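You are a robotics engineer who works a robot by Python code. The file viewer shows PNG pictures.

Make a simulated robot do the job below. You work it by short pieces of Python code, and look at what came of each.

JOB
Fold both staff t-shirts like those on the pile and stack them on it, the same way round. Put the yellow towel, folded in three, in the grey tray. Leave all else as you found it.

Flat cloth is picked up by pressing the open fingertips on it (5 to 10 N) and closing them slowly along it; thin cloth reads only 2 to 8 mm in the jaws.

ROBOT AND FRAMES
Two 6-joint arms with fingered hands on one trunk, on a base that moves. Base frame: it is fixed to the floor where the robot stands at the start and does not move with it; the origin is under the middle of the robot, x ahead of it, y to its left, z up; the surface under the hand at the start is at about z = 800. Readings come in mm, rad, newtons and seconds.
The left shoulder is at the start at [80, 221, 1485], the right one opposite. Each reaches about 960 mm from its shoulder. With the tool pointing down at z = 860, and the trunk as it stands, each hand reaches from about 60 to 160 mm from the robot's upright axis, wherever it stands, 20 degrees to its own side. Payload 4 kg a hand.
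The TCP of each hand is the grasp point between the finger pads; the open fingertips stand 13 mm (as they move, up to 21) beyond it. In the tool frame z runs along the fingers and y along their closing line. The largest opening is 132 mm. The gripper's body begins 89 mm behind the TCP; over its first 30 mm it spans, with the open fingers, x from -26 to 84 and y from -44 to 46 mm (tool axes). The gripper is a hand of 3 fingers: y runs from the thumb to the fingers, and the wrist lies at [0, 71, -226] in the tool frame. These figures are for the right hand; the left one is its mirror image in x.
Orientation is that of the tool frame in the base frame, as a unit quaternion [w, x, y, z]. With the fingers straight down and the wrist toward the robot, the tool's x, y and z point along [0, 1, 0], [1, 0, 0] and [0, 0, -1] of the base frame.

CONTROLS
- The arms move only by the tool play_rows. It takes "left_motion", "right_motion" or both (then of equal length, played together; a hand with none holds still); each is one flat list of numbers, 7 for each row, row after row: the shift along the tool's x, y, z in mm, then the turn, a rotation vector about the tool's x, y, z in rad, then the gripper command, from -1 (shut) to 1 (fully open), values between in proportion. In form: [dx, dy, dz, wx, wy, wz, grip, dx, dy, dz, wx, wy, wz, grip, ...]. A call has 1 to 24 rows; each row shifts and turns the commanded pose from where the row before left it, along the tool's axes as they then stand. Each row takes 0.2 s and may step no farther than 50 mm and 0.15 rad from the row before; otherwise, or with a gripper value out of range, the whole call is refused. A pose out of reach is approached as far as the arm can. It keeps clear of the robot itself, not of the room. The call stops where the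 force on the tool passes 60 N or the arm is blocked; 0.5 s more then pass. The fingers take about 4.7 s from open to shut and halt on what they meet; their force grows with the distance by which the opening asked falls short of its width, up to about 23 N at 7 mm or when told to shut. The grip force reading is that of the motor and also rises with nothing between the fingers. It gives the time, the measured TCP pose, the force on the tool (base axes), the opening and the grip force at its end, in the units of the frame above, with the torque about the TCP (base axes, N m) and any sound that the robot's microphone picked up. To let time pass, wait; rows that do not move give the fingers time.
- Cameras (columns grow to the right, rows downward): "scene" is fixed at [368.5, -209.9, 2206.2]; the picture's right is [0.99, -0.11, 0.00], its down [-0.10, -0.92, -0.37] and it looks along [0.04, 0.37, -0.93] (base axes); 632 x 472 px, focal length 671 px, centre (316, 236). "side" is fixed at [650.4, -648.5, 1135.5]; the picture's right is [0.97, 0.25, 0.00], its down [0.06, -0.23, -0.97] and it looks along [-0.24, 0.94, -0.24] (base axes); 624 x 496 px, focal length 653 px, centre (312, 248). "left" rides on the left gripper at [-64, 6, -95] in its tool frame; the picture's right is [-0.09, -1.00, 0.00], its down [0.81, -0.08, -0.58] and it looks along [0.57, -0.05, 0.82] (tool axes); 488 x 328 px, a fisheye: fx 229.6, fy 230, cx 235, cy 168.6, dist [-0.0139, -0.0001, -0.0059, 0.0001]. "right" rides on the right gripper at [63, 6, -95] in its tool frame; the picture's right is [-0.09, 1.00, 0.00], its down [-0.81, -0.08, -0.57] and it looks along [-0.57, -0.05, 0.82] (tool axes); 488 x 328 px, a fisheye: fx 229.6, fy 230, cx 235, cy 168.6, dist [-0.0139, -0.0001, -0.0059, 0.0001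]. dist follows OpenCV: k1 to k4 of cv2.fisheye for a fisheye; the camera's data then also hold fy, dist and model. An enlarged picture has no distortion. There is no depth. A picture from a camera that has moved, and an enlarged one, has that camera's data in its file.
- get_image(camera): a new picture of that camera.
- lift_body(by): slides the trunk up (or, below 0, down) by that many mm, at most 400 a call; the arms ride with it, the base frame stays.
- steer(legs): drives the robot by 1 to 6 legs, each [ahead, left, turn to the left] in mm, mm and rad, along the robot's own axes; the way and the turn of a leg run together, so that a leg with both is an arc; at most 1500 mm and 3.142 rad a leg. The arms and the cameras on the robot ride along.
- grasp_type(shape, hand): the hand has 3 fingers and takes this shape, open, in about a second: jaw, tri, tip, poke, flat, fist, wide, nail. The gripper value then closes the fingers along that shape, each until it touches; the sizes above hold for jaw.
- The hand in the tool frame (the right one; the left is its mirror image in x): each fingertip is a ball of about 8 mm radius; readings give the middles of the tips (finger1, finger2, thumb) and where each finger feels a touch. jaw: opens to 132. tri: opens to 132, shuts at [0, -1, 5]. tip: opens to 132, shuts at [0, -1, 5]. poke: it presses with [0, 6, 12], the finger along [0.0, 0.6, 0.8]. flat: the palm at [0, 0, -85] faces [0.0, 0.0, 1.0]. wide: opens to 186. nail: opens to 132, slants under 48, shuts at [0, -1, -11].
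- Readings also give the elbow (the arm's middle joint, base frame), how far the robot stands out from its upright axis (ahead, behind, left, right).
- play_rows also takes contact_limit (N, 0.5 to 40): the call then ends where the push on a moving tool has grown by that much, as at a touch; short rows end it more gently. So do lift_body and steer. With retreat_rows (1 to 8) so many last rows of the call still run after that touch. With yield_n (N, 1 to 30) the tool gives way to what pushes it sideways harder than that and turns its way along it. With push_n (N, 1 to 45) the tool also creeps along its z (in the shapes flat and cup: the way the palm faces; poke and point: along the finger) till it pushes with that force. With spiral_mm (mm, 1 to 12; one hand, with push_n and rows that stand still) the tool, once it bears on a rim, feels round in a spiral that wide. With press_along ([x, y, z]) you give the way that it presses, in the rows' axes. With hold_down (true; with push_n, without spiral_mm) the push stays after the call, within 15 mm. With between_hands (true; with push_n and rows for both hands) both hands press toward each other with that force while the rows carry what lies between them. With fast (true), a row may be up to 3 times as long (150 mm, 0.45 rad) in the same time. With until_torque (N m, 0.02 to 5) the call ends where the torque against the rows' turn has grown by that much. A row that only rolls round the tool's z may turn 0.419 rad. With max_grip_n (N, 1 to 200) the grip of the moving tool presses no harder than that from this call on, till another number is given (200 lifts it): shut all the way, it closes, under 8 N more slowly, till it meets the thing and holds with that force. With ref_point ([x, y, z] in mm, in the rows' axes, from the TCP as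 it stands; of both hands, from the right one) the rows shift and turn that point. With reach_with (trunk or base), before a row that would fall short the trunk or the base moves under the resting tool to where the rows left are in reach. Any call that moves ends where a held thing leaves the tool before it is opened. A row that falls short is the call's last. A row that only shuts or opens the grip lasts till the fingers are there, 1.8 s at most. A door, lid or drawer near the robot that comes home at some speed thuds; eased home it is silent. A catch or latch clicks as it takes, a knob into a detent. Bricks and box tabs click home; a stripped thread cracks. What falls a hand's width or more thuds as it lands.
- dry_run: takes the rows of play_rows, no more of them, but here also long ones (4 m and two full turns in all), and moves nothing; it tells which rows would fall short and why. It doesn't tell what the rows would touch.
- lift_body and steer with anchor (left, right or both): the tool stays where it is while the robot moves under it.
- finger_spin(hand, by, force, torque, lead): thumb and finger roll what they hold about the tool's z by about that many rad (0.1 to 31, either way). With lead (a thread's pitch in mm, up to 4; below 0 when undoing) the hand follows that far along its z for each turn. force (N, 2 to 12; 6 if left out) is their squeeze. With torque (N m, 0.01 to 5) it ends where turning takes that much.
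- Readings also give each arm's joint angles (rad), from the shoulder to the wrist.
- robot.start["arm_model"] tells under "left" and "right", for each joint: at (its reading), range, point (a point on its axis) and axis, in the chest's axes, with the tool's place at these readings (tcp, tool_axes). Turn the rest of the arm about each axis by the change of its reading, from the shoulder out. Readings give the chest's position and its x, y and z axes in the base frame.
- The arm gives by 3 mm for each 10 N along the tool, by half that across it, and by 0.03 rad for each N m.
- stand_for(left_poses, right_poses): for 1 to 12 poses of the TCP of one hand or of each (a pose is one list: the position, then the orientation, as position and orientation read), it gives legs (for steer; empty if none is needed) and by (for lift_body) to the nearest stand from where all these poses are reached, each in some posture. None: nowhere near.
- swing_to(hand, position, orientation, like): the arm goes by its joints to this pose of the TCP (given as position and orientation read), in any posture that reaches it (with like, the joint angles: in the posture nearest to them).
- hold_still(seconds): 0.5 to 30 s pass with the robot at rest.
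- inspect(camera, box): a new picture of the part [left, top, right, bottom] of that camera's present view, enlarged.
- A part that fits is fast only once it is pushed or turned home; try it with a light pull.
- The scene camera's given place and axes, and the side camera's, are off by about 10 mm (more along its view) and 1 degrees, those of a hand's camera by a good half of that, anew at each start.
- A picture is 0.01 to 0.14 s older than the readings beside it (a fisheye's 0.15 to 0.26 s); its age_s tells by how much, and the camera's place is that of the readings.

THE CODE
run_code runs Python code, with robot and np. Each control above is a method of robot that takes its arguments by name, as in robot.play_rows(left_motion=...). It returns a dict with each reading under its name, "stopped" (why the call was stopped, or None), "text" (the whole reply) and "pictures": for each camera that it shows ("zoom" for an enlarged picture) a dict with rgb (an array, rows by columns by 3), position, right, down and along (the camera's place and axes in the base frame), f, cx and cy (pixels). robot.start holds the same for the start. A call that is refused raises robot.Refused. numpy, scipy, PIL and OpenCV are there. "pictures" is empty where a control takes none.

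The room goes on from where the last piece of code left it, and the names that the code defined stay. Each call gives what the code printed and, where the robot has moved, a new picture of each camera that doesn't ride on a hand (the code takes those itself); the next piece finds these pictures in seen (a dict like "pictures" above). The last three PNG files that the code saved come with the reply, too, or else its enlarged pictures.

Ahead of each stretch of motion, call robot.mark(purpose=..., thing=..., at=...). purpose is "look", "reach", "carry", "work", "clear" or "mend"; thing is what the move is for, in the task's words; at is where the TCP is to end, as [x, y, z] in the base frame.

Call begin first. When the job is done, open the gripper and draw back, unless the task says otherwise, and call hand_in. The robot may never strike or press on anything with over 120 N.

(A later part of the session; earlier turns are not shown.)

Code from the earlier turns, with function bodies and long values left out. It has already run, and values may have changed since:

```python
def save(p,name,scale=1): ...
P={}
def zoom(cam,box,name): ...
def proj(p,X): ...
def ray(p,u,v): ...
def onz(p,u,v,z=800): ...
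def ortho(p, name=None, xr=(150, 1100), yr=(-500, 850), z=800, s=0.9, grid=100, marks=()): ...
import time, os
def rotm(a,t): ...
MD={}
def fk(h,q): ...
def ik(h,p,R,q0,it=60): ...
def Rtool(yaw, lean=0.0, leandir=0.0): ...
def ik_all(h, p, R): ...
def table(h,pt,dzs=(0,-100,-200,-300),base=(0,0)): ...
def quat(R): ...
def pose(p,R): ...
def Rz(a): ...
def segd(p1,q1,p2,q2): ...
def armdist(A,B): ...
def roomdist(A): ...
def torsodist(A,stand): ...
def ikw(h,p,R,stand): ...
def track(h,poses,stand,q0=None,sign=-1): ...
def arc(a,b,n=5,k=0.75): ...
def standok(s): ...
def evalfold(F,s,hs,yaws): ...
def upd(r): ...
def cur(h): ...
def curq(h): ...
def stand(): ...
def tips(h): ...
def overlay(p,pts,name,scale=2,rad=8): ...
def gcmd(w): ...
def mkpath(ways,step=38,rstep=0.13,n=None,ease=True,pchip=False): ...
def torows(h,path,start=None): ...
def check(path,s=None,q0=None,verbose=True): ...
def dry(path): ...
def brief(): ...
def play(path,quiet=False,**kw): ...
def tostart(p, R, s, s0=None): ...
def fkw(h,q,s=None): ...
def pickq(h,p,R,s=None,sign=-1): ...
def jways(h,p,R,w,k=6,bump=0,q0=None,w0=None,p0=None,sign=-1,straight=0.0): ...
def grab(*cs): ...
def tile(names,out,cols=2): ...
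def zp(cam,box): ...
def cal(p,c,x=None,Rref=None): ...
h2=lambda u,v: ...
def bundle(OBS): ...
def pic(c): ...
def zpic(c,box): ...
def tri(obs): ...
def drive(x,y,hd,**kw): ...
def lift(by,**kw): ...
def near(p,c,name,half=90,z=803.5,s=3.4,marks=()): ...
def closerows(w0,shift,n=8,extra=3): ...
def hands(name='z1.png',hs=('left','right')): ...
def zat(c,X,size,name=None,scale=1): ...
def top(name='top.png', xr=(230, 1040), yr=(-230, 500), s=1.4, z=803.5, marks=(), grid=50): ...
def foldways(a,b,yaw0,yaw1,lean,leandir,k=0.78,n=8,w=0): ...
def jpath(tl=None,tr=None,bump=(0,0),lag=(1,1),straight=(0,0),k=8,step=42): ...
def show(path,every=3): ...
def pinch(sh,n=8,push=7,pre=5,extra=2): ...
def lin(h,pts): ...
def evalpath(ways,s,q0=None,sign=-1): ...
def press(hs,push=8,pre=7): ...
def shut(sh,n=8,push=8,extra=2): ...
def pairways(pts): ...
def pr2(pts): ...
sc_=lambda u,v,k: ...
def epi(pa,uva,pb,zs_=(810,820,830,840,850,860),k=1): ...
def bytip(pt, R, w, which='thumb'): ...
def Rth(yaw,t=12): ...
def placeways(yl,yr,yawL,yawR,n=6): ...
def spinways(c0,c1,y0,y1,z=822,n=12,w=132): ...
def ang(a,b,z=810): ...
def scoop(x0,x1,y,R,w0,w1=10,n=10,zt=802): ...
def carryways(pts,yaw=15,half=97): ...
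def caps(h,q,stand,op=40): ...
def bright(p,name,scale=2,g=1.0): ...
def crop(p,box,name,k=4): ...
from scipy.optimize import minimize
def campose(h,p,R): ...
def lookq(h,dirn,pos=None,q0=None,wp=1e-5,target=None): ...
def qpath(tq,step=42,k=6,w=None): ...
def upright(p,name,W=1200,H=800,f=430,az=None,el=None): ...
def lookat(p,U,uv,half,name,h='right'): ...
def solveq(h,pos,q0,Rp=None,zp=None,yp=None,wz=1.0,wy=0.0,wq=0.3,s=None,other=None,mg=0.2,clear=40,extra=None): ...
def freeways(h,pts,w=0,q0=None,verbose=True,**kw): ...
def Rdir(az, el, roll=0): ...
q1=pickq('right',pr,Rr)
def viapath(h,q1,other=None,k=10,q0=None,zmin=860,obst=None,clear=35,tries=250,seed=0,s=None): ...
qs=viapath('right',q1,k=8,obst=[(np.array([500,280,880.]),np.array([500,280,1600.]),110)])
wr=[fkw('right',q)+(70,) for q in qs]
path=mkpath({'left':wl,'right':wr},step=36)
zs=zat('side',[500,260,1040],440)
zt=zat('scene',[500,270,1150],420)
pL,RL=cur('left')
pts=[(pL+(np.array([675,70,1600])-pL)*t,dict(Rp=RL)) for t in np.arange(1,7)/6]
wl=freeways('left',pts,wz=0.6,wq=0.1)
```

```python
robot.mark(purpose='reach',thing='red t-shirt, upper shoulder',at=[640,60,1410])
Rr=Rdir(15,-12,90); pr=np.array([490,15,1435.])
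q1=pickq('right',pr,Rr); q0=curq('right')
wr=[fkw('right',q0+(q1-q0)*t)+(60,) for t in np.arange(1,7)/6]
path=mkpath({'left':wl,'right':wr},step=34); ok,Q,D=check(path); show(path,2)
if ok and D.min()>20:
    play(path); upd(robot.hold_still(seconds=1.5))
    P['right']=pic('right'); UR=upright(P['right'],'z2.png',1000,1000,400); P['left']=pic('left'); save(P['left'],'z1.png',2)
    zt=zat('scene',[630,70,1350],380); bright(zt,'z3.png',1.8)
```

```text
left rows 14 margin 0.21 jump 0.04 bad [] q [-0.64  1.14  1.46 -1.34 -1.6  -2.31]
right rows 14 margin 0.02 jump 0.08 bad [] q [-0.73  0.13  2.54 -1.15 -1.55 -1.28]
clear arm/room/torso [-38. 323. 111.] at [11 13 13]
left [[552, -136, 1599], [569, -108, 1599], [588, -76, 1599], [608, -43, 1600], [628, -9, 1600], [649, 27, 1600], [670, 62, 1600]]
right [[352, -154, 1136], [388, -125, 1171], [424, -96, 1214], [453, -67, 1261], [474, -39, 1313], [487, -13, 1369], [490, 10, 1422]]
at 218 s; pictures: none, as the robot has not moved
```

```python
H=np.array([660,190,1600.])
Rr=Rdir(22,-12,90); gp=H+[-35,-12,-190]; pr=gp-Rr[:,2]*135
q1=pickq('right',pr,Rr); qg=pickq('right',gp,Rr); print(np.round(q1,2),np.round(qg,2))
oth=caps('right',q1,stand(),60)+caps('right',qg,stand(),60)
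pts=[(pL+(H-pL)*t,dict(yp=Rz(np.radians(8*t))@np.array([-0.47,-0.85,-0.2]),zp=np.array([.6,-.2*t+.3*(1-t),-.72]),other=oth if t>.6 else None)) for t in np.arange(1,7)/6]
wl=freeways('left',pts,wz=0.4,wy=0.6,wq=0.08,clear=55)
wr=[fkw('right',q0+(q1-q0)*t**1.3)+(60,) for t in np.arange(1,7)/6]
path=mkpath({'left':wl,'right':wr},step=34); ok,Q,D=check(path); show(path,2)
print(armdist(caps('left',Q['left'][-1],stand()),caps('right',qg,stand(),60)))
```

```text
[-0.89  0.28  2.33 -1.19 -1.54 -1.21] [-0.75  0.45  1.91 -1.1  -1.36 -1.02]
[ 567.  -87. 1599.] z [ 0.69  0.06 -0.72] y [-0.4  -0.81 -0.44] q [-0.93  1.16  1.5  -1.42 -1.81 -2.06]
[ 585.  -32. 1599.] z [ 0.7   0.01 -0.71] y [-0.38 -0.84 -0.38] q [-0.83  1.11  1.66 -1.33 -1.81 -2.1 ]
[ 604.   24. 1600.] z [ 0.71 -0.02 -0.7 ] y [-0.37 -0.86 -0.35] q [-0.72  1.08  1.77 -1.23 -1.81 -2.14]
[ 622.   79. 1600.] z [ 0.72  0.07 -0.69] y [-0.26 -0.9  -0.36] q [-0.64  1.07  1.78 -1.27 -1.8  -2.13]
[ 641.  134. 1600.] z [ 0.56  0.6  -0.57] y [-0.02 -0.68 -0.73] q [-0.63  1.07  1.48 -1.73 -1.64 -2.18]
[ 659.  188. 1599.] z [0.74 0.64 0.22] y [ 0.67 -0.66 -0.35] q [-0.54  0.77  1.55 -2.11 -1.55 -0.97]
left rows 24 margin 0.20 jump 0.16 bad [] q [-0.54  0.77  1.55 -2.11 -1.55 -0.97]
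right rows 24 margin 0.21 jump 0.08 bad [] q [-0.89  0.28  2.33 -1.19 -1.54 -1.21]
clear arm/room/torso [-88. 325. 122.] at [18 10  0]
left [[551, -133, 1599], [566, -90, 1599], [584, -35, 1599], [600, 12, 1600], [615, 57, 1600], [627, 93, 1600], [636, 118, 1600], [642, 136, 1600], [647, 151, 1600], [651, 164, 1600], [655, 176, 1599], [658, 186, 1599]]
right [[347, -157, 1131], [370, -133, 1147], [412, -93, 1178], [447, -52, 1215], [474, -8, 1260], [492, 30, 1301], [500, 56, 1334], [503, 75, 1359], [504, 91, 1381], [504, 104, 1401], [504, 116, 1419], [503, 126, 1435]]
-55.63488375290105
at 218 s; pictures: none, as the robot has not moved
```

```python
res=[]; s=stand(); t0=time.time()
for hx in (560,620,680):
  for hy in (0,80,160,240):
    for az in (20,40,60):
        H=np.array([hx,hy,1600.]); Rr=Rdir(az,-12,90); gp=H-35*Rz(np.radians(az))[:,0]+[0,0,-190]
        qs,m=track('right',[(gp-Rr[:,2]*120,Rr),(gp,Rr)],s)
        if qs is None or m<0.1: continue
        oth=caps('right',qs[0],s,60)+caps('right',qs[1],s,60)
        for ln in (20,40,60):
          for ld in range(-90,91,30):
            R=Rtool(az-119+15,ln,ld+az)
            for q,mg in ikw('left',H,R,s):
                if q[4]<0 and q[5]<0 and mg>0.1:
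                    A=caps('left',q,s); res.append((round(min(armdist(A,oth),200*mg,200*m)),round(armdist(A,oth)),hx,hy,az,ln,ld,round(m,2),round(mg,2),np.round(q,2)))
for r in sorted(res,key=lambda r:-r[0])[:14]: print(*r)
print(curq('left'),time.time()-t0)
```

```text
-45 -45 680 80 20 60 0 0.12 0.16 [-0.64  1.12  1.45 -1.52 -1.84 -1.5 ]
-80 -80 680 160 20 60 0 0.28 0.21 [-0.52  1.05  1.64 -1.45 -1.79 -1.63]
-81 -81 560 240 20 60 90 0.29 0.13 [-0.44  1.15  1.19 -2.14 -1.88 -2.7 ]
-83 -83 620 160 20 60 60 0.16 0.11 [-0.58  1.21  1.05 -2.08 -1.89 -2.15]
-85 -85 560 240 20 60 60 0.29 0.29 [-0.52  1.    1.55 -2.09 -1.72 -2.39]
-85 -85 620 160 20 60 0 0.16 0.18 [-0.58  0.98  1.84 -1.54 -1.83 -1.77]
-85 -85 680 160 20 60 30 0.28 0.21 [-0.56  1.16  1.24 -1.82 -1.79 -1.76]
-88 -88 620 240 20 60 30 0.37 0.32 [-0.49  0.99  1.67 -1.81 -1.69 -2.  ]
-89 -89 680 240 20 60 30 0.47 0.31 [-0.44  1.08  1.44 -1.75 -1.7  -1.85]
-89 -89 680 240 20 60 60 0.47 0.19 [-0.43  1.26  0.95 -1.96 -1.81 -2.05]
-92 -92 560 240 20 60 30 0.29 0.33 [-0.55  0.92  1.87 -1.88 -1.68 -2.14]
-93 -93 680 240 20 60 0 0.47 0.25 [-0.38  1.    1.77 -1.34 -1.75 -1.73]
-94 -94 620 160 20 60 30 0.16 0.22 [-0.62  1.05  1.49 -1.9  -1.78 -1.91]
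-95 -95 620 240 20 60 0 0.37 0.21 [-0.43  0.95  1.98 -1.41 -1.8  -1.87]
[-1.044  1.274  1.141 -1.627 -1.806 -2.089] 0.14139842987060547
at 218 s; pictures: none, as the robot has not moved
```

```python
res=[]
for hx in (520,580,640,700):
  for hy in (100,180,260):
    for az in (45,60,75,90):
      for el in (-25,-10):
        H=np.array([hx,hy,1600.]); Rr=Rdir(az,el,90); gp=H-35*Rz(np.radians(az))[:,0]+[0,0,-190]
        qs,m=track('right',[(gp-Rr[:,2]*120,Rr),(gp,Rr)],s)
        if qs is None or m<0.1: continue
        oth=caps('right',qs[0],s,60)+caps('right',qs[1],s,60)
        for ln in (45,60,75,90):
          for ld in range(-90,91,20):
            R=Rtool(az-119+15,ln,ld)
            for q,mg in ikw('left',H,R,s):
                if q[4]<0 and mg>0.1:
                    A=caps('left',q,s); res.append((round(min(armdist(A,oth),200*mg,200*m)),round(armdist(A,oth)),hx,hy,az,el,ln,ld,round(m,2),round(mg,2),np.round(q,1),np.round(qs[1],1)))
for r in sorted(res,key=lambda r:-r[0])[:16]: print(*r)
```

```text
47 48 700 100 45 -25 90 -10 0.24 0.25 [-0.4  0.8  1.9 -0.7 -1.8 -0.7] [-0.3  0.5  2.  -0.3 -1.3 -1.7]
47 59 700 180 45 -10 90 -10 0.26 0.23 [-0.3  0.8  2.  -0.6 -1.8 -0.8] [-0.5  0.4  1.9 -0.5 -1.  -1.4]
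47 53 700 260 60 -10 90 10 0.47 0.24 [-0.3  0.8  2.  -0.9 -1.8 -0.8] [-0.5  0.5  1.7 -0.2 -0.8 -1.6]
46 47 700 260 45 -10 90 -10 0.38 0.23 [-0.1  0.8  2.1 -0.4 -1.8 -0.9] [-0.6  0.5  1.8 -0.6 -1.  -1.2]
44 66 700 180 60 -10 90 10 0.41 0.22 [-0.4  0.9  1.9 -1.1 -1.8 -0.7] [-0.3  0.5  1.9  0.  -0.9 -1.7]
41 74 700 100 45 -10 90 -10 0.2 0.25 [-0.4  0.8  1.9 -0.7 -1.8 -0.7] [-0.3  0.4  2.  -0.3 -1.  -1.5]
41 44 700 100 60 -25 90 10 0.42 0.2 [-0.6  0.9  1.7 -1.2 -1.8 -0.6] [-0.2  0.6  1.9  0.1 -1.2 -1.9]
41 77 700 100 60 -10 90 10 0.41 0.2 [-0.6  0.9  1.7 -1.2 -1.8 -0.6] [-0.1  0.4  1.9  0.2 -0.9 -1.8]
38 38 700 180 45 -25 90 -10 0.31 0.23 [-0.3  0.8  2.  -0.6 -1.8 -0.8] [-0.5  0.6  1.9 -0.4 -1.3 -1.6]
35 35 700 180 60 -25 90 10 0.44 0.22 [-0.4  0.9  1.9 -1.1 -1.8 -0.7] [-0.3  0.6  1.8 -0.  -1.2 -1.8]
33 60 700 260 75 -10 90 30 0.72 0.17 [-0.4  0.9  1.7 -1.4 -1.8 -0.6] [-0.3  0.6  1.6  0.3 -0.8 -2. ]
30 36 640 260 60 -10 90 10 0.29 0.15 [-0.3  0.8  2.2 -1.  -1.9 -0.9] [-0.5  0.4  1.9 -0.2 -0.9 -1.5]
29 51 640 180 60 -10 90 10 0.23 0.15 [-0.5  0.8  2.1 -1.2 -1.9 -0.8] [-0.4  0.4  2.1 -0.  -1.  -1.7]
29 29 700 260 45 -25 90 -10 0.43 0.23 [-0.1  0.8  2.1 -0.4 -1.8 -0.9] [-0.6  0.6  1.7 -0.6 -1.3 -1.5]
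28 73 700 100 60 -25 90 -10 0.42 0.14 [-0.4  0.9  1.9 -0.6 -1.9 -0.5] [-0.2  0.6  1.9  0.1 -1.2 -1.9]
28 105 700 100 60 -10 90 -10 0.41 0.14 [-0.4  0.9  1.9 -0.6 -1.9 -0.5] [-0.1  0.4  1.9  0.2 -0.9 -1.8]
at 218 s; pictures: none, as the robot has not moved
```

```python
H=np.array([700,180,1600.]); RLh=Rtool(-49,88,0); ql=pickq('left',H,RLh)
Rr=Rdir(55,-10,90); gp=H-35*Rz(np.radians(55))[:,0]+[0,0,-190]; pr=gp-Rr[:,2]*140; q1=pickq('right',pr,Rr); print(np.round(ql,2),np.round(q1,2))
qL0=curq('left'); q0=curq('right'); wl=[];wr=[]
for t in np.arange(1,9)/8:
    u=1-(1-t)**1.3; p,R=fkw('left',qL0+(ql-qL0)*u); wl.append((pL+(H-pL)*u,R,0)); wr.append(fkw('right',q0+(q1-q0)*t**1.3)+(60,))
path=mkpath({'left':wl,'right':wr},step=36); ok,Q,D=check(path); show(path,2)
if ok and D.min()>20:
    play(path); upd(robot.hold_still(seconds=1.5))
    P['right']=pic('right'); UR=upright(P['right'],'z2.png',1000,1000,400); P['left']=pic('left'); save(P['left'],'z1.png',2)
    zt=zat('scene',[680,160,1380],330); bright(zt,'z3.png',1.8)
```

```text
[-0.36  0.85  1.96 -0.83 -1.83 -0.74] [-0.14  0.28  2.26  0.11 -1.12 -1.75]
left rows 19 margin 0.11 jump 0.11 bad [] q [-0.36  0.85  1.96 -0.83 -1.83 -0.74]
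right rows 19 margin 0.21 jump 0.10 bad [] q [-0.14  0.29  2.26  0.11 -1.12 -1.75]
clear arm/room/torso [ 83. 295. 115.] at [10 18  8]
left [[553, -132, 1599], [573, -90, 1599], [594, -44, 1599], [616, 1, 1600], [637, 46, 1600], [657, 88, 1600], [673, 122, 1600], [686, 150, 1600], [695, 170, 1600], [700, 180, 1600]]
right [[345, -158, 1128], [359, -141, 1127], [388, -118, 1128], [424, -89, 1138], [466, -55, 1163], [511, -22, 1206], [547, 4, 1260], [575, 23, 1322], [593, 34, 1390], [601, 38, 1435]]
left [699.7, 180.1, 1599.9] F [-1.3, -2.0, -1.2] w 7.7 gf 23.1 tipz [1587.1 1605.9 1589. ]
right [600.2, 40.7, 1435.2] F [0.7, 0.1, 0.1] w 59.7 gf 0.1 tipz [1414.5 1437.6 1427. ]
t 226.8 stand [-2.3900e+01  6.1900e+01  8.0000e-03  1.5591e+03] stopped None
at 228 s; pictures: scene, side, z2.png, z1.png, z3.png
```

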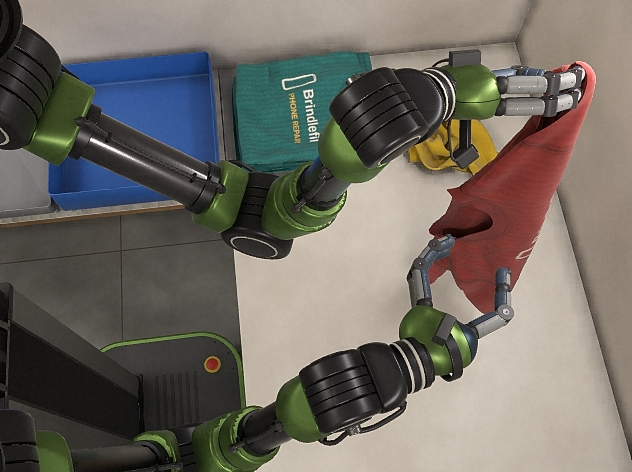

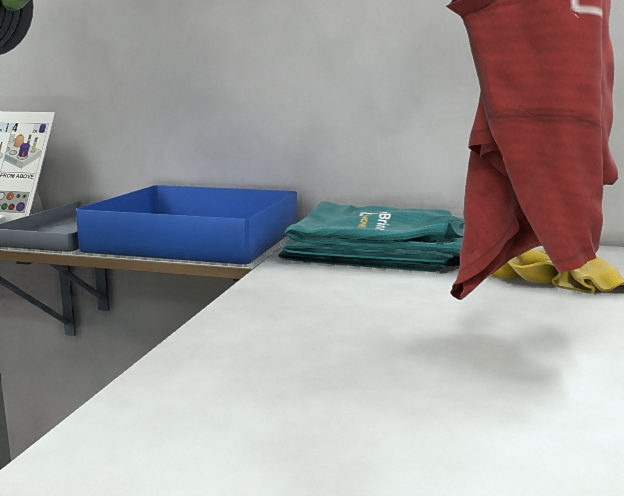

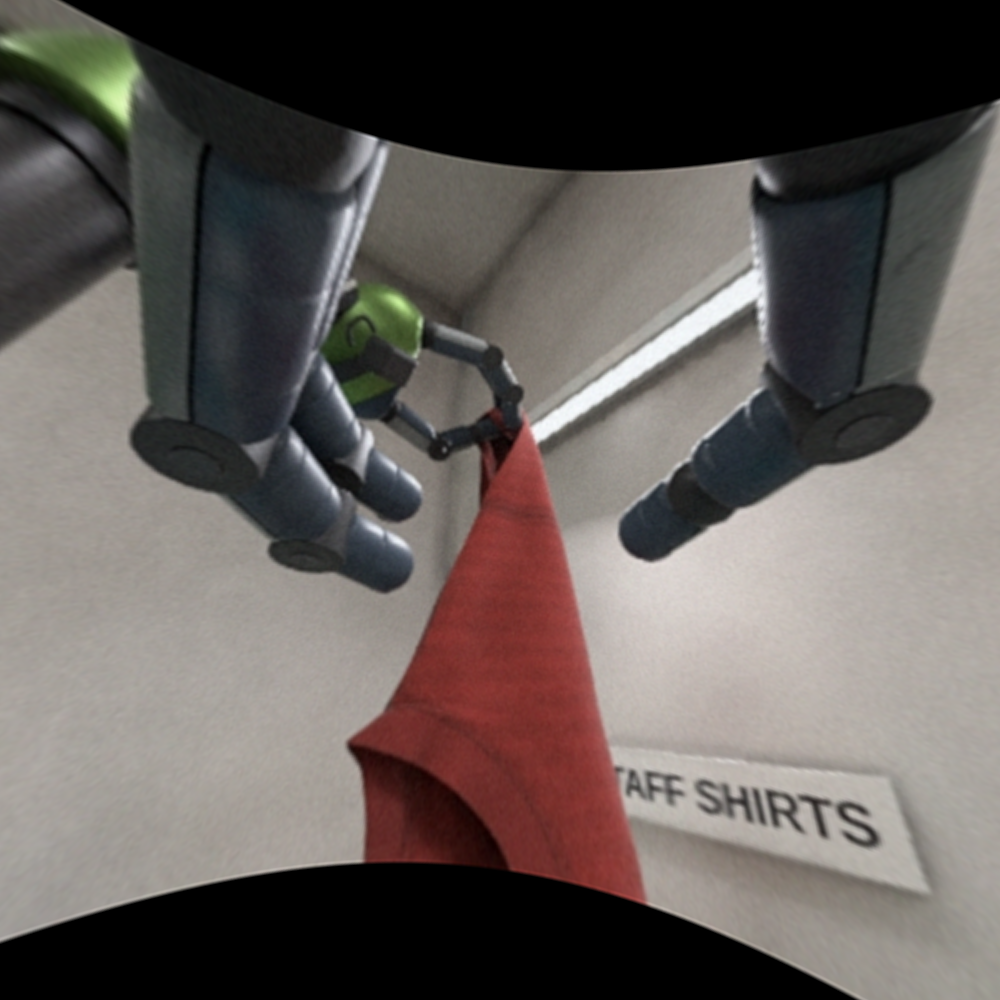

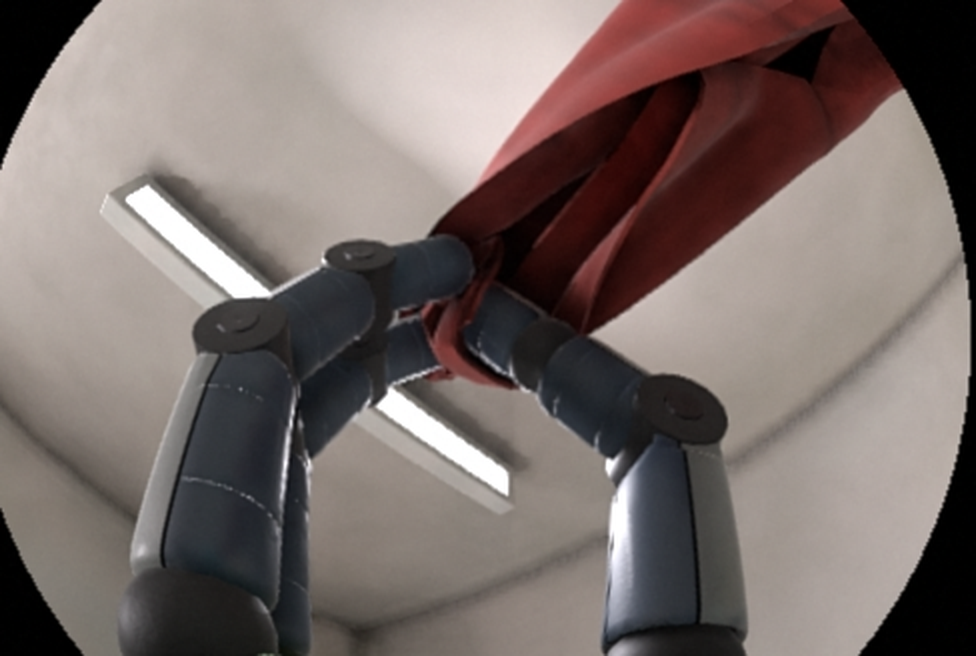

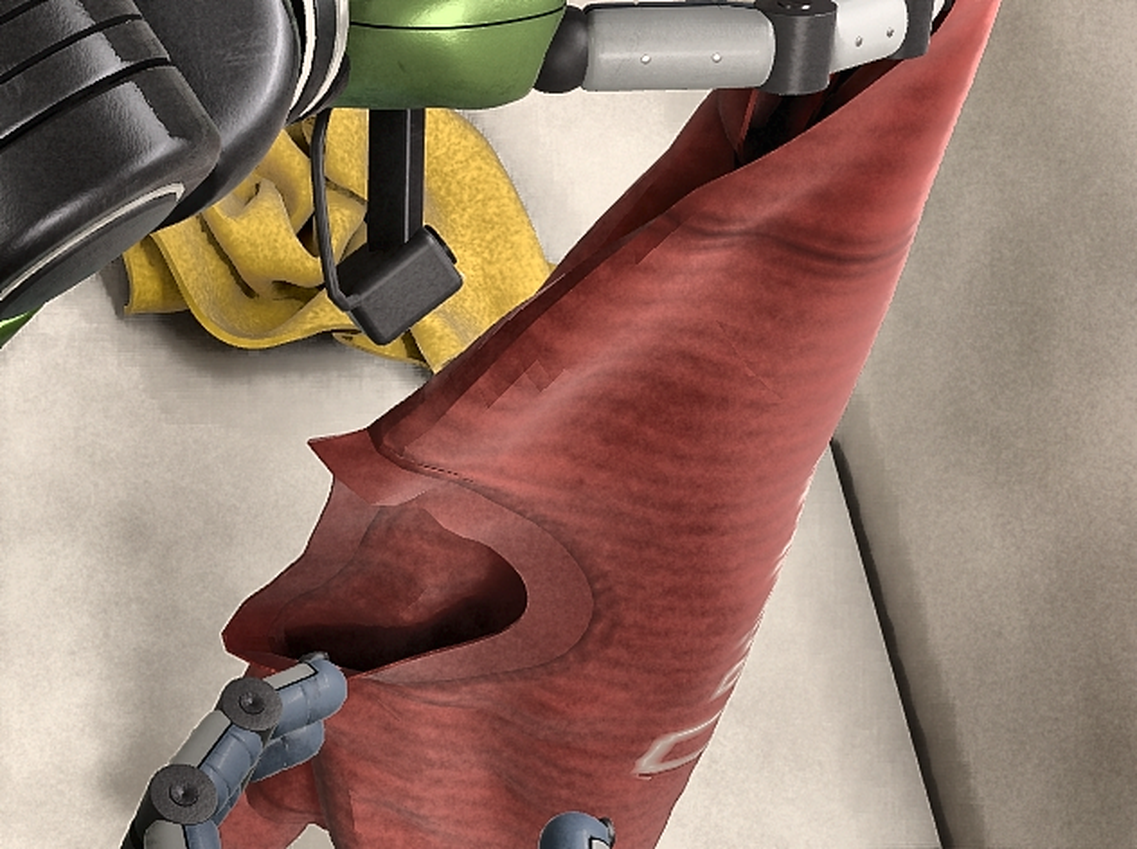

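```python
PT={}
for n,a,b in [('tip',(348,745),(308,441)),('base',(387,708),(372,428)),('seam',(484,505),(683,203)),('seam in',(553,517),(900,262)),('collar seam',(430,700),(430,478))]:
    X,e=tri([(UR,a),(zt,sc_(*b,1.8))]); PT[n]=X; print(n,np.round(X),e)
u,v=proj(P['right'],PT['base']*.4+PT['seam']*.6); zr=zpic('right',[u-70,v-70,u+70,v+70]); U2=upright(zr,'z1.png',1000,1000,1500,az=50,el=30)
d=PT['base']*.4+PT['seam']*.6-zr['position']; U2=upright(zr,'z1.png',1000,1000,1400,az=np.degrees(np.arctan2(d[1],d[0])),el=np.degrees(np.arcsin(d[2]/np.linalg.norm(d))))
```

```text
tip [ 606.  169. 1370.] [0.8, 0.8]
base [ 621.  164. 1385.] [0.6, 0.6]
seam [ 675.  161. 1507.] [0.0, 0.0]
seam in [ 724.  141. 1505.] [2.6, 2.6]
collar seam [ 633.  145. 1388.] [0.6, 0.6]
at 228 s; pictures: z1.png
```

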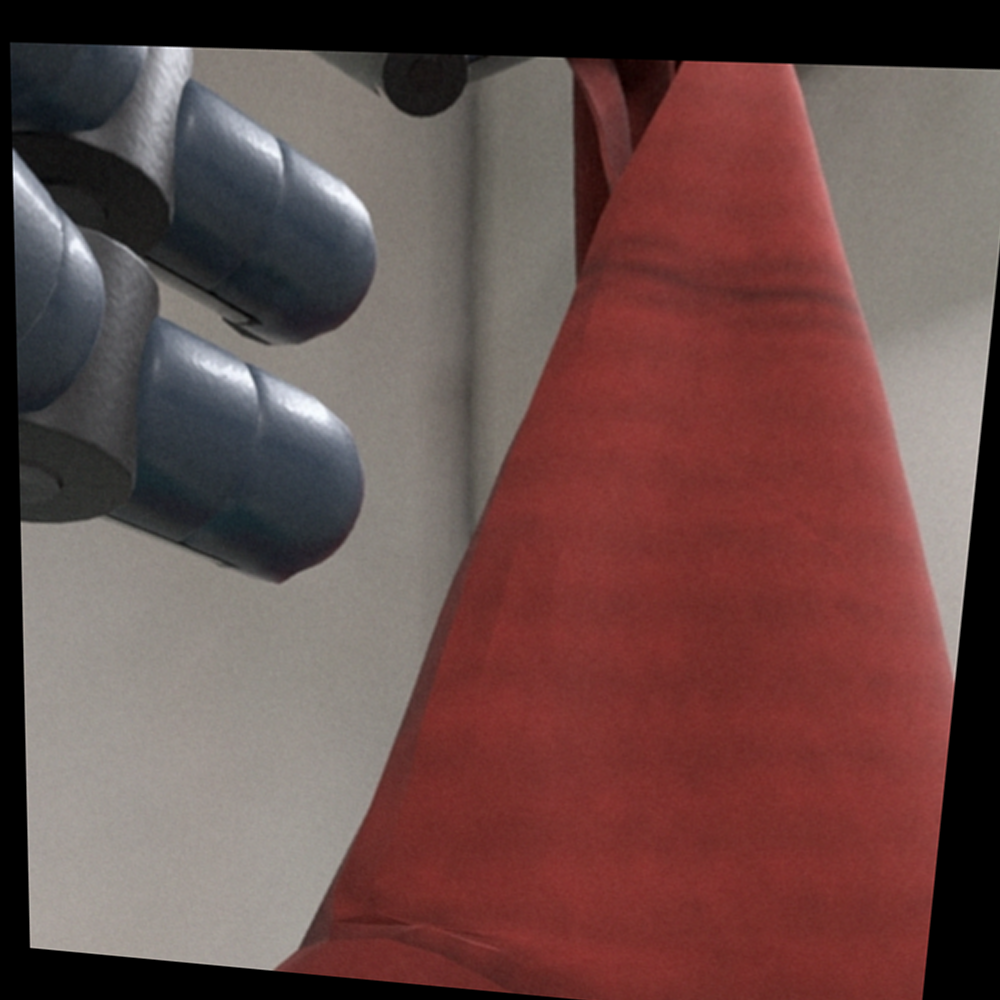

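```python
e=PT['seam']+(PT['base']-PT['seam'])*(38/133); gp=e+np.array([0.914,-0.12,-0.405])*19; print(np.round(e),np.round(gp))
A=caps('left',curq('left'),s,10)
for az in (35,42,50):
  for el in (-20,-10,0,10):
    Rr=Rdir(az,el,90); qs,m=track('right',[(gp-Rr[:,2]*70,Rr),(gp,Rr)],s,q0=curq('right'))
    if qs: print(az,el,round(m,2),[round(armdist(A,caps('right',q,s,60))) for q in qs],np.round(qs[1],1))
```

```text
[ 660.  162. 1472.] [ 677.  160. 1464.]
35 -20 0.44 [-14, -32] [-0.6  0.6  1.9 -0.7 -1.4 -1.4]
35 -10 0.4 [0, -20] [-0.5  0.5  1.9 -0.7 -1.2 -1.3]
35 0 0.41 [10, -4] [-0.5  0.5  1.9 -0.8 -1.  -1.1]
35 10 0.48 [20, 12] [-0.5  0.4  1.9 -1.  -0.8 -0.8]
42 -20 0.43 [15, -10] [-0.5  0.6  1.9 -0.5 -1.3 -1.5]
42 -10 0.39 [31, 4] [-0.5  0.5  1.9 -0.5 -1.1 -1.4]
42 0 0.41 [43, 19] [-0.5  0.5  1.9 -0.6 -0.9 -1.2]
42 10 0.47 [53, 35] [-0.5  0.4  1.9 -0.8 -0.7 -0.9]
50 -20 0.44 [26, 18] [-0.4  0.6  1.9 -0.3 -1.3 -1.6]
50 -10 0.41 [42, 33] [-0.4  0.5  1.9 -0.3 -1.1 -1.5]
50 0 0.43 [57, 47] [-0.4  0.5  1.9 -0.3 -0.8 -1.3]
50 10 0.49 [69, 61] [-0.4  0.4  1.9 -0.5 -0.6 -1.1]
at 228 s; pictures: none, as the robot has not moved
```

```python
Rr=Rdir(47,0,90)
path=mkpath({'right':[(gp-Rr[:,2]*75+[-8,4,-4],Rr,62),(gp-Rr[:,2]*25+[-8,4,0],Rr,62),(gp+[0,2,0],Rr,62)]},step=22); ok,Q,D=check(path)
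if ok and D.min()>15:
    play(path); P['right']=pic('right'); UR=upright(P['right'],'z2.png',1000,1000,400); zt=zat('scene',gp,220); bright(zt,'z3.png',1.8)
```

```text
right rows 9 margin 0.30 jump 0.13 bad [] q [-0.45  0.46  1.93 -0.44 -0.87 -1.27]
clear arm/room/torso [ 35. 295. 205.] at [7 8 3]
left [699.8, 180.8, 1599.6] F [-1.5, -1.8, -0.9] w 7.7 gf 23.2 tipz [1586.8 1605.6 1588.7]
right [676.3, 162.0, 1465.1] F [1.3, -1.0, -0.7] w 60.8 gf 0.0 tipz [1445.1 1468.6 1457.4]
t 231.4 stand [-2.3900e+01  6.1900e+01  8.0000e-03  1.5591e+03] stopped None
at 232 s; pictures: scene, side, z2.png, z3.png
```

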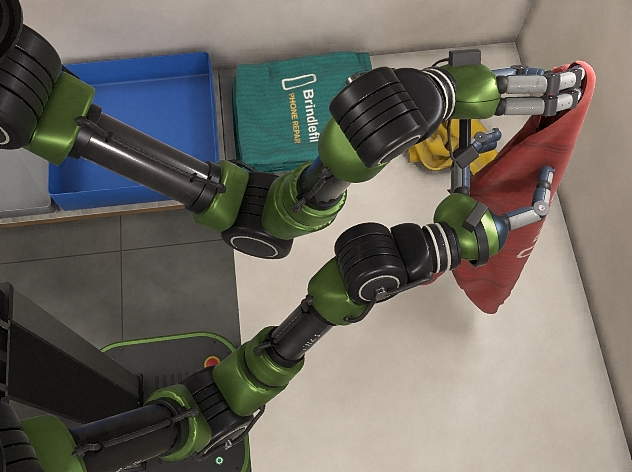

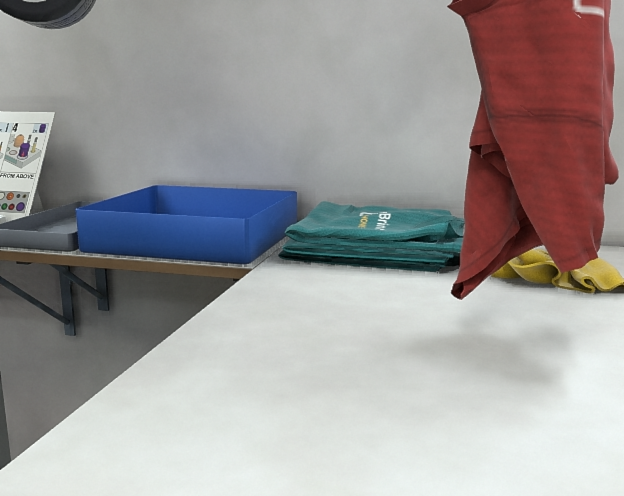

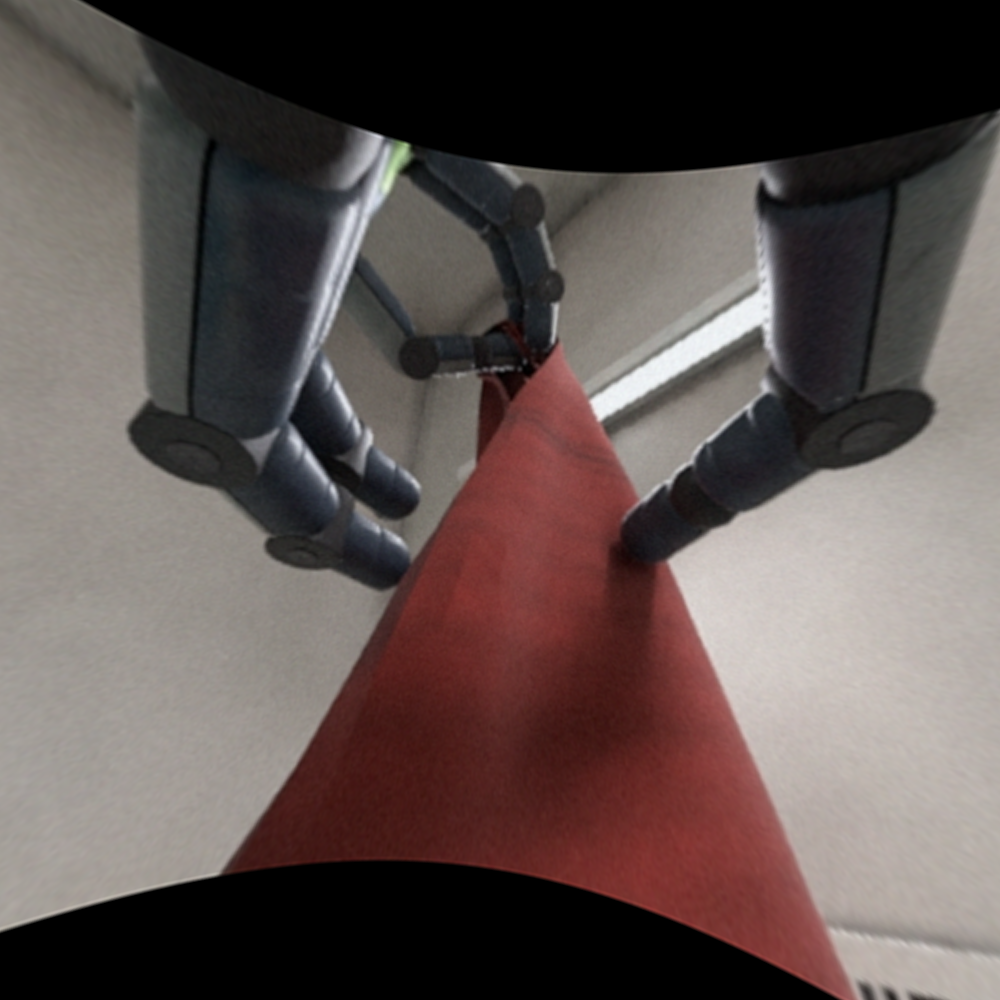

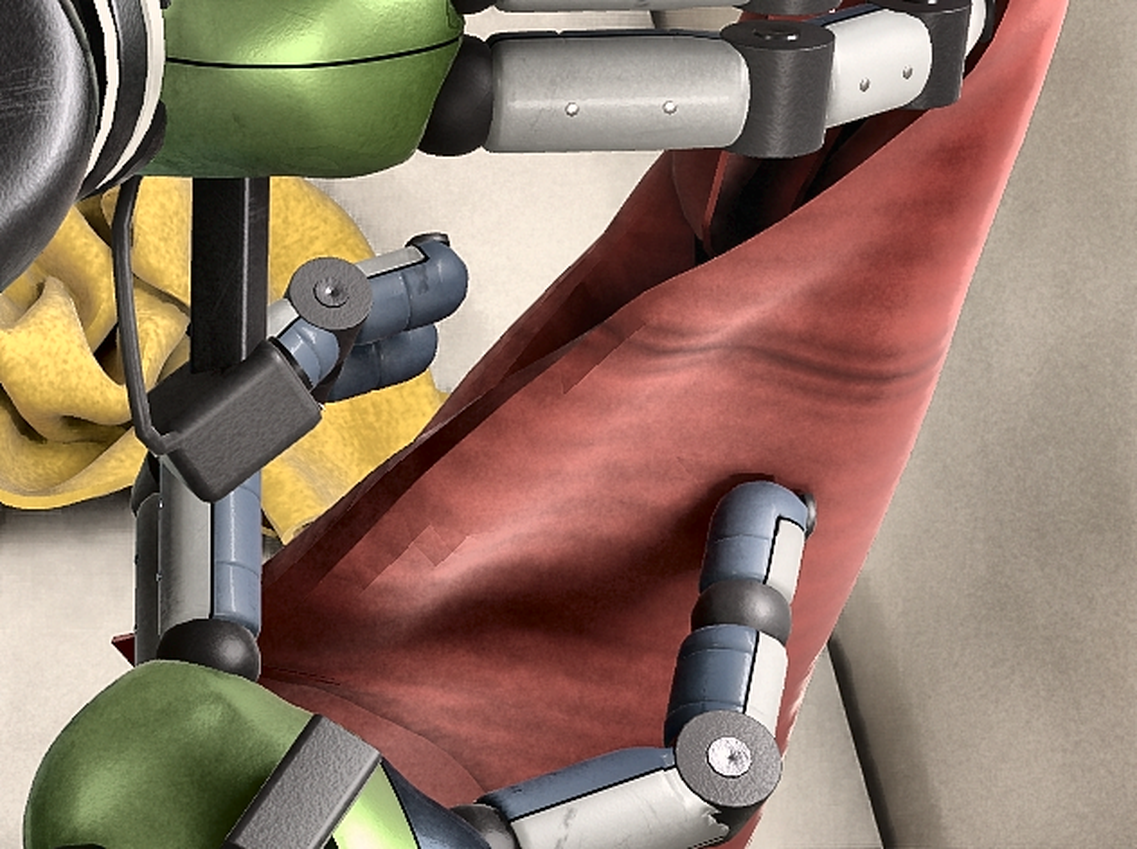

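```python
robot.mark(purpose='work',thing='red t-shirt, grip the shoulder',at=[673,158,1465])
p,R=cur('right')
path={'right':[(p-R[:,2]*min(6,2*(i+1)),R,max(0,62-8*(i+1))) for i in range(10)]}
play(path); P['right']=pic('right'); UR=upright(P['right'],'z2.png',1000,1000,400); zt=zat('scene',gp,220); bright(zt,'z3.png',1.8)
```

```text
left [699.7, 180.7, 1599.7] F [-1.5, -2.1, -1.2] w 7.7 gf 22.8 tipz [1586.9 1605.7 1588.8]
right [672.5, 157.5, 1465.3] F [1.8, -0.7, 0.1] w 11.2 gf 22.6 tipz [1445.2 1469.3 1456.9]
t 234.3 stand [-2.3900e+01  6.1900e+01  8.0000e-03  1.5591e+03] stopped None
at 235 s; pictures: scene, side, z2.png, z3.png
```

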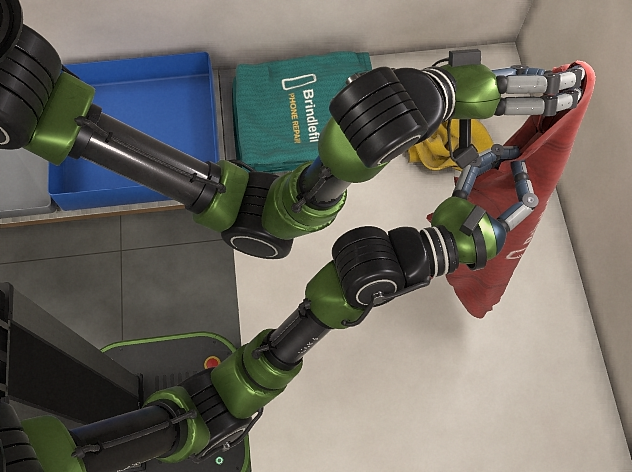

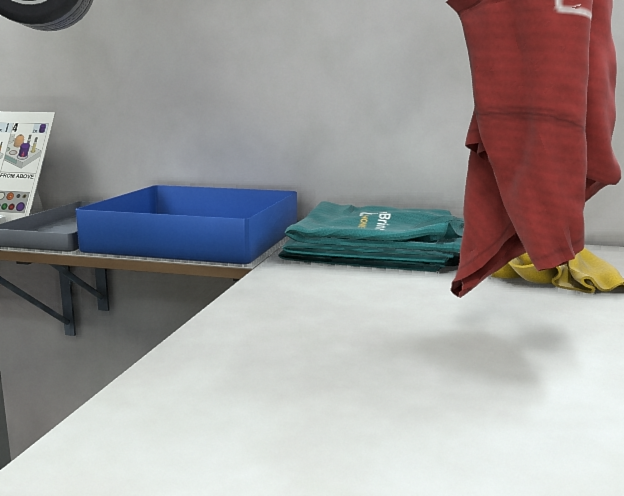

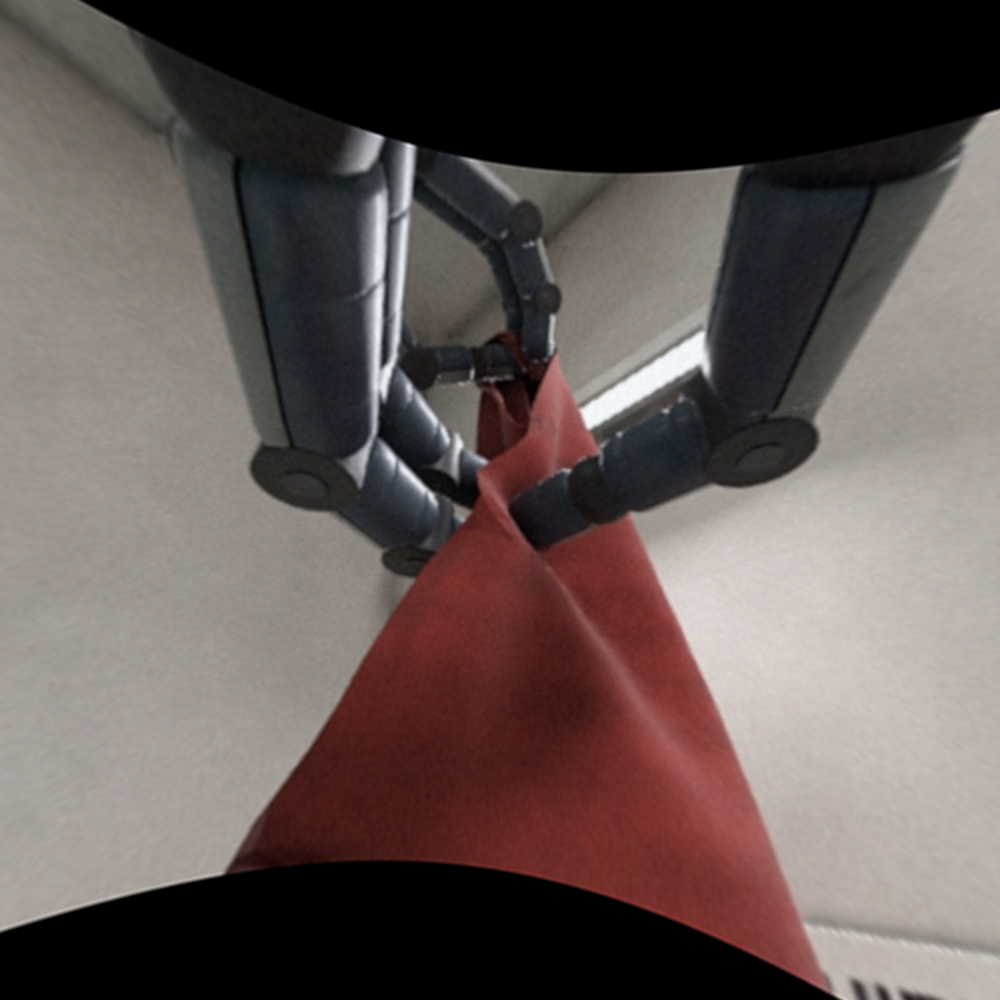

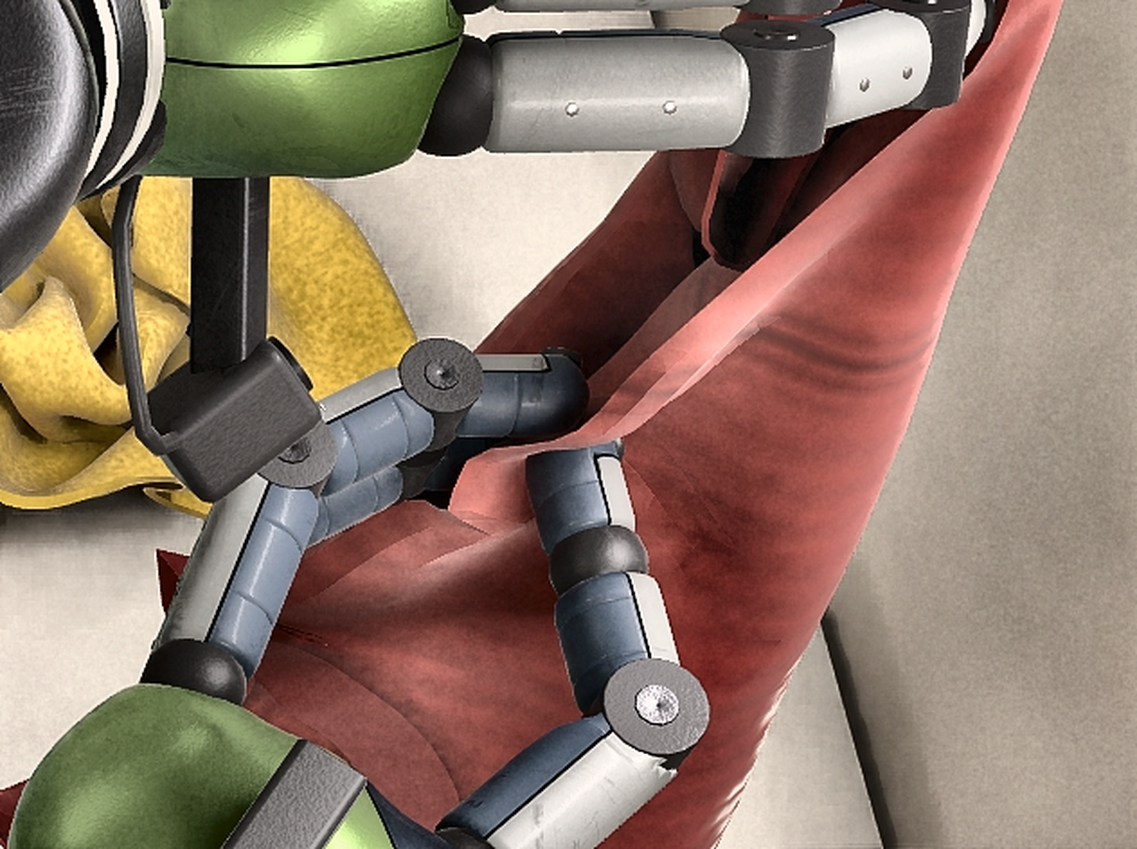

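```python
brief()
s=pic('scene'); d=pic('side')
save(tile([s['rgb'],d['rgb']]),'a.png') if False else None
```

```text
left [699.7, 180.7, 1599.7] F [-1.5, -2.1, -1.2] w 7.7 gf 22.8 tipz [1586.9 1605.7 1588.8]
right [672.5, 157.5, 1465.3] F [1.8, -0.7, 0.1] w 11.2 gf 22.6 tipz [1445.2 1469.3 1456.9]
t 234.3 stand [-2.3900e+01  6.1900e+01  8.0000e-03  1.5591e+03] stopped None
at 235 s; pictures: none, as the robot has not moved
```

```python
s=pic('scene'); d=pic('side')
save(s,'s.png',2); save(d,'d.png',2); hands('h.png')
```

```text
at 235 s; pictures: s.png, d.png, h.png
```

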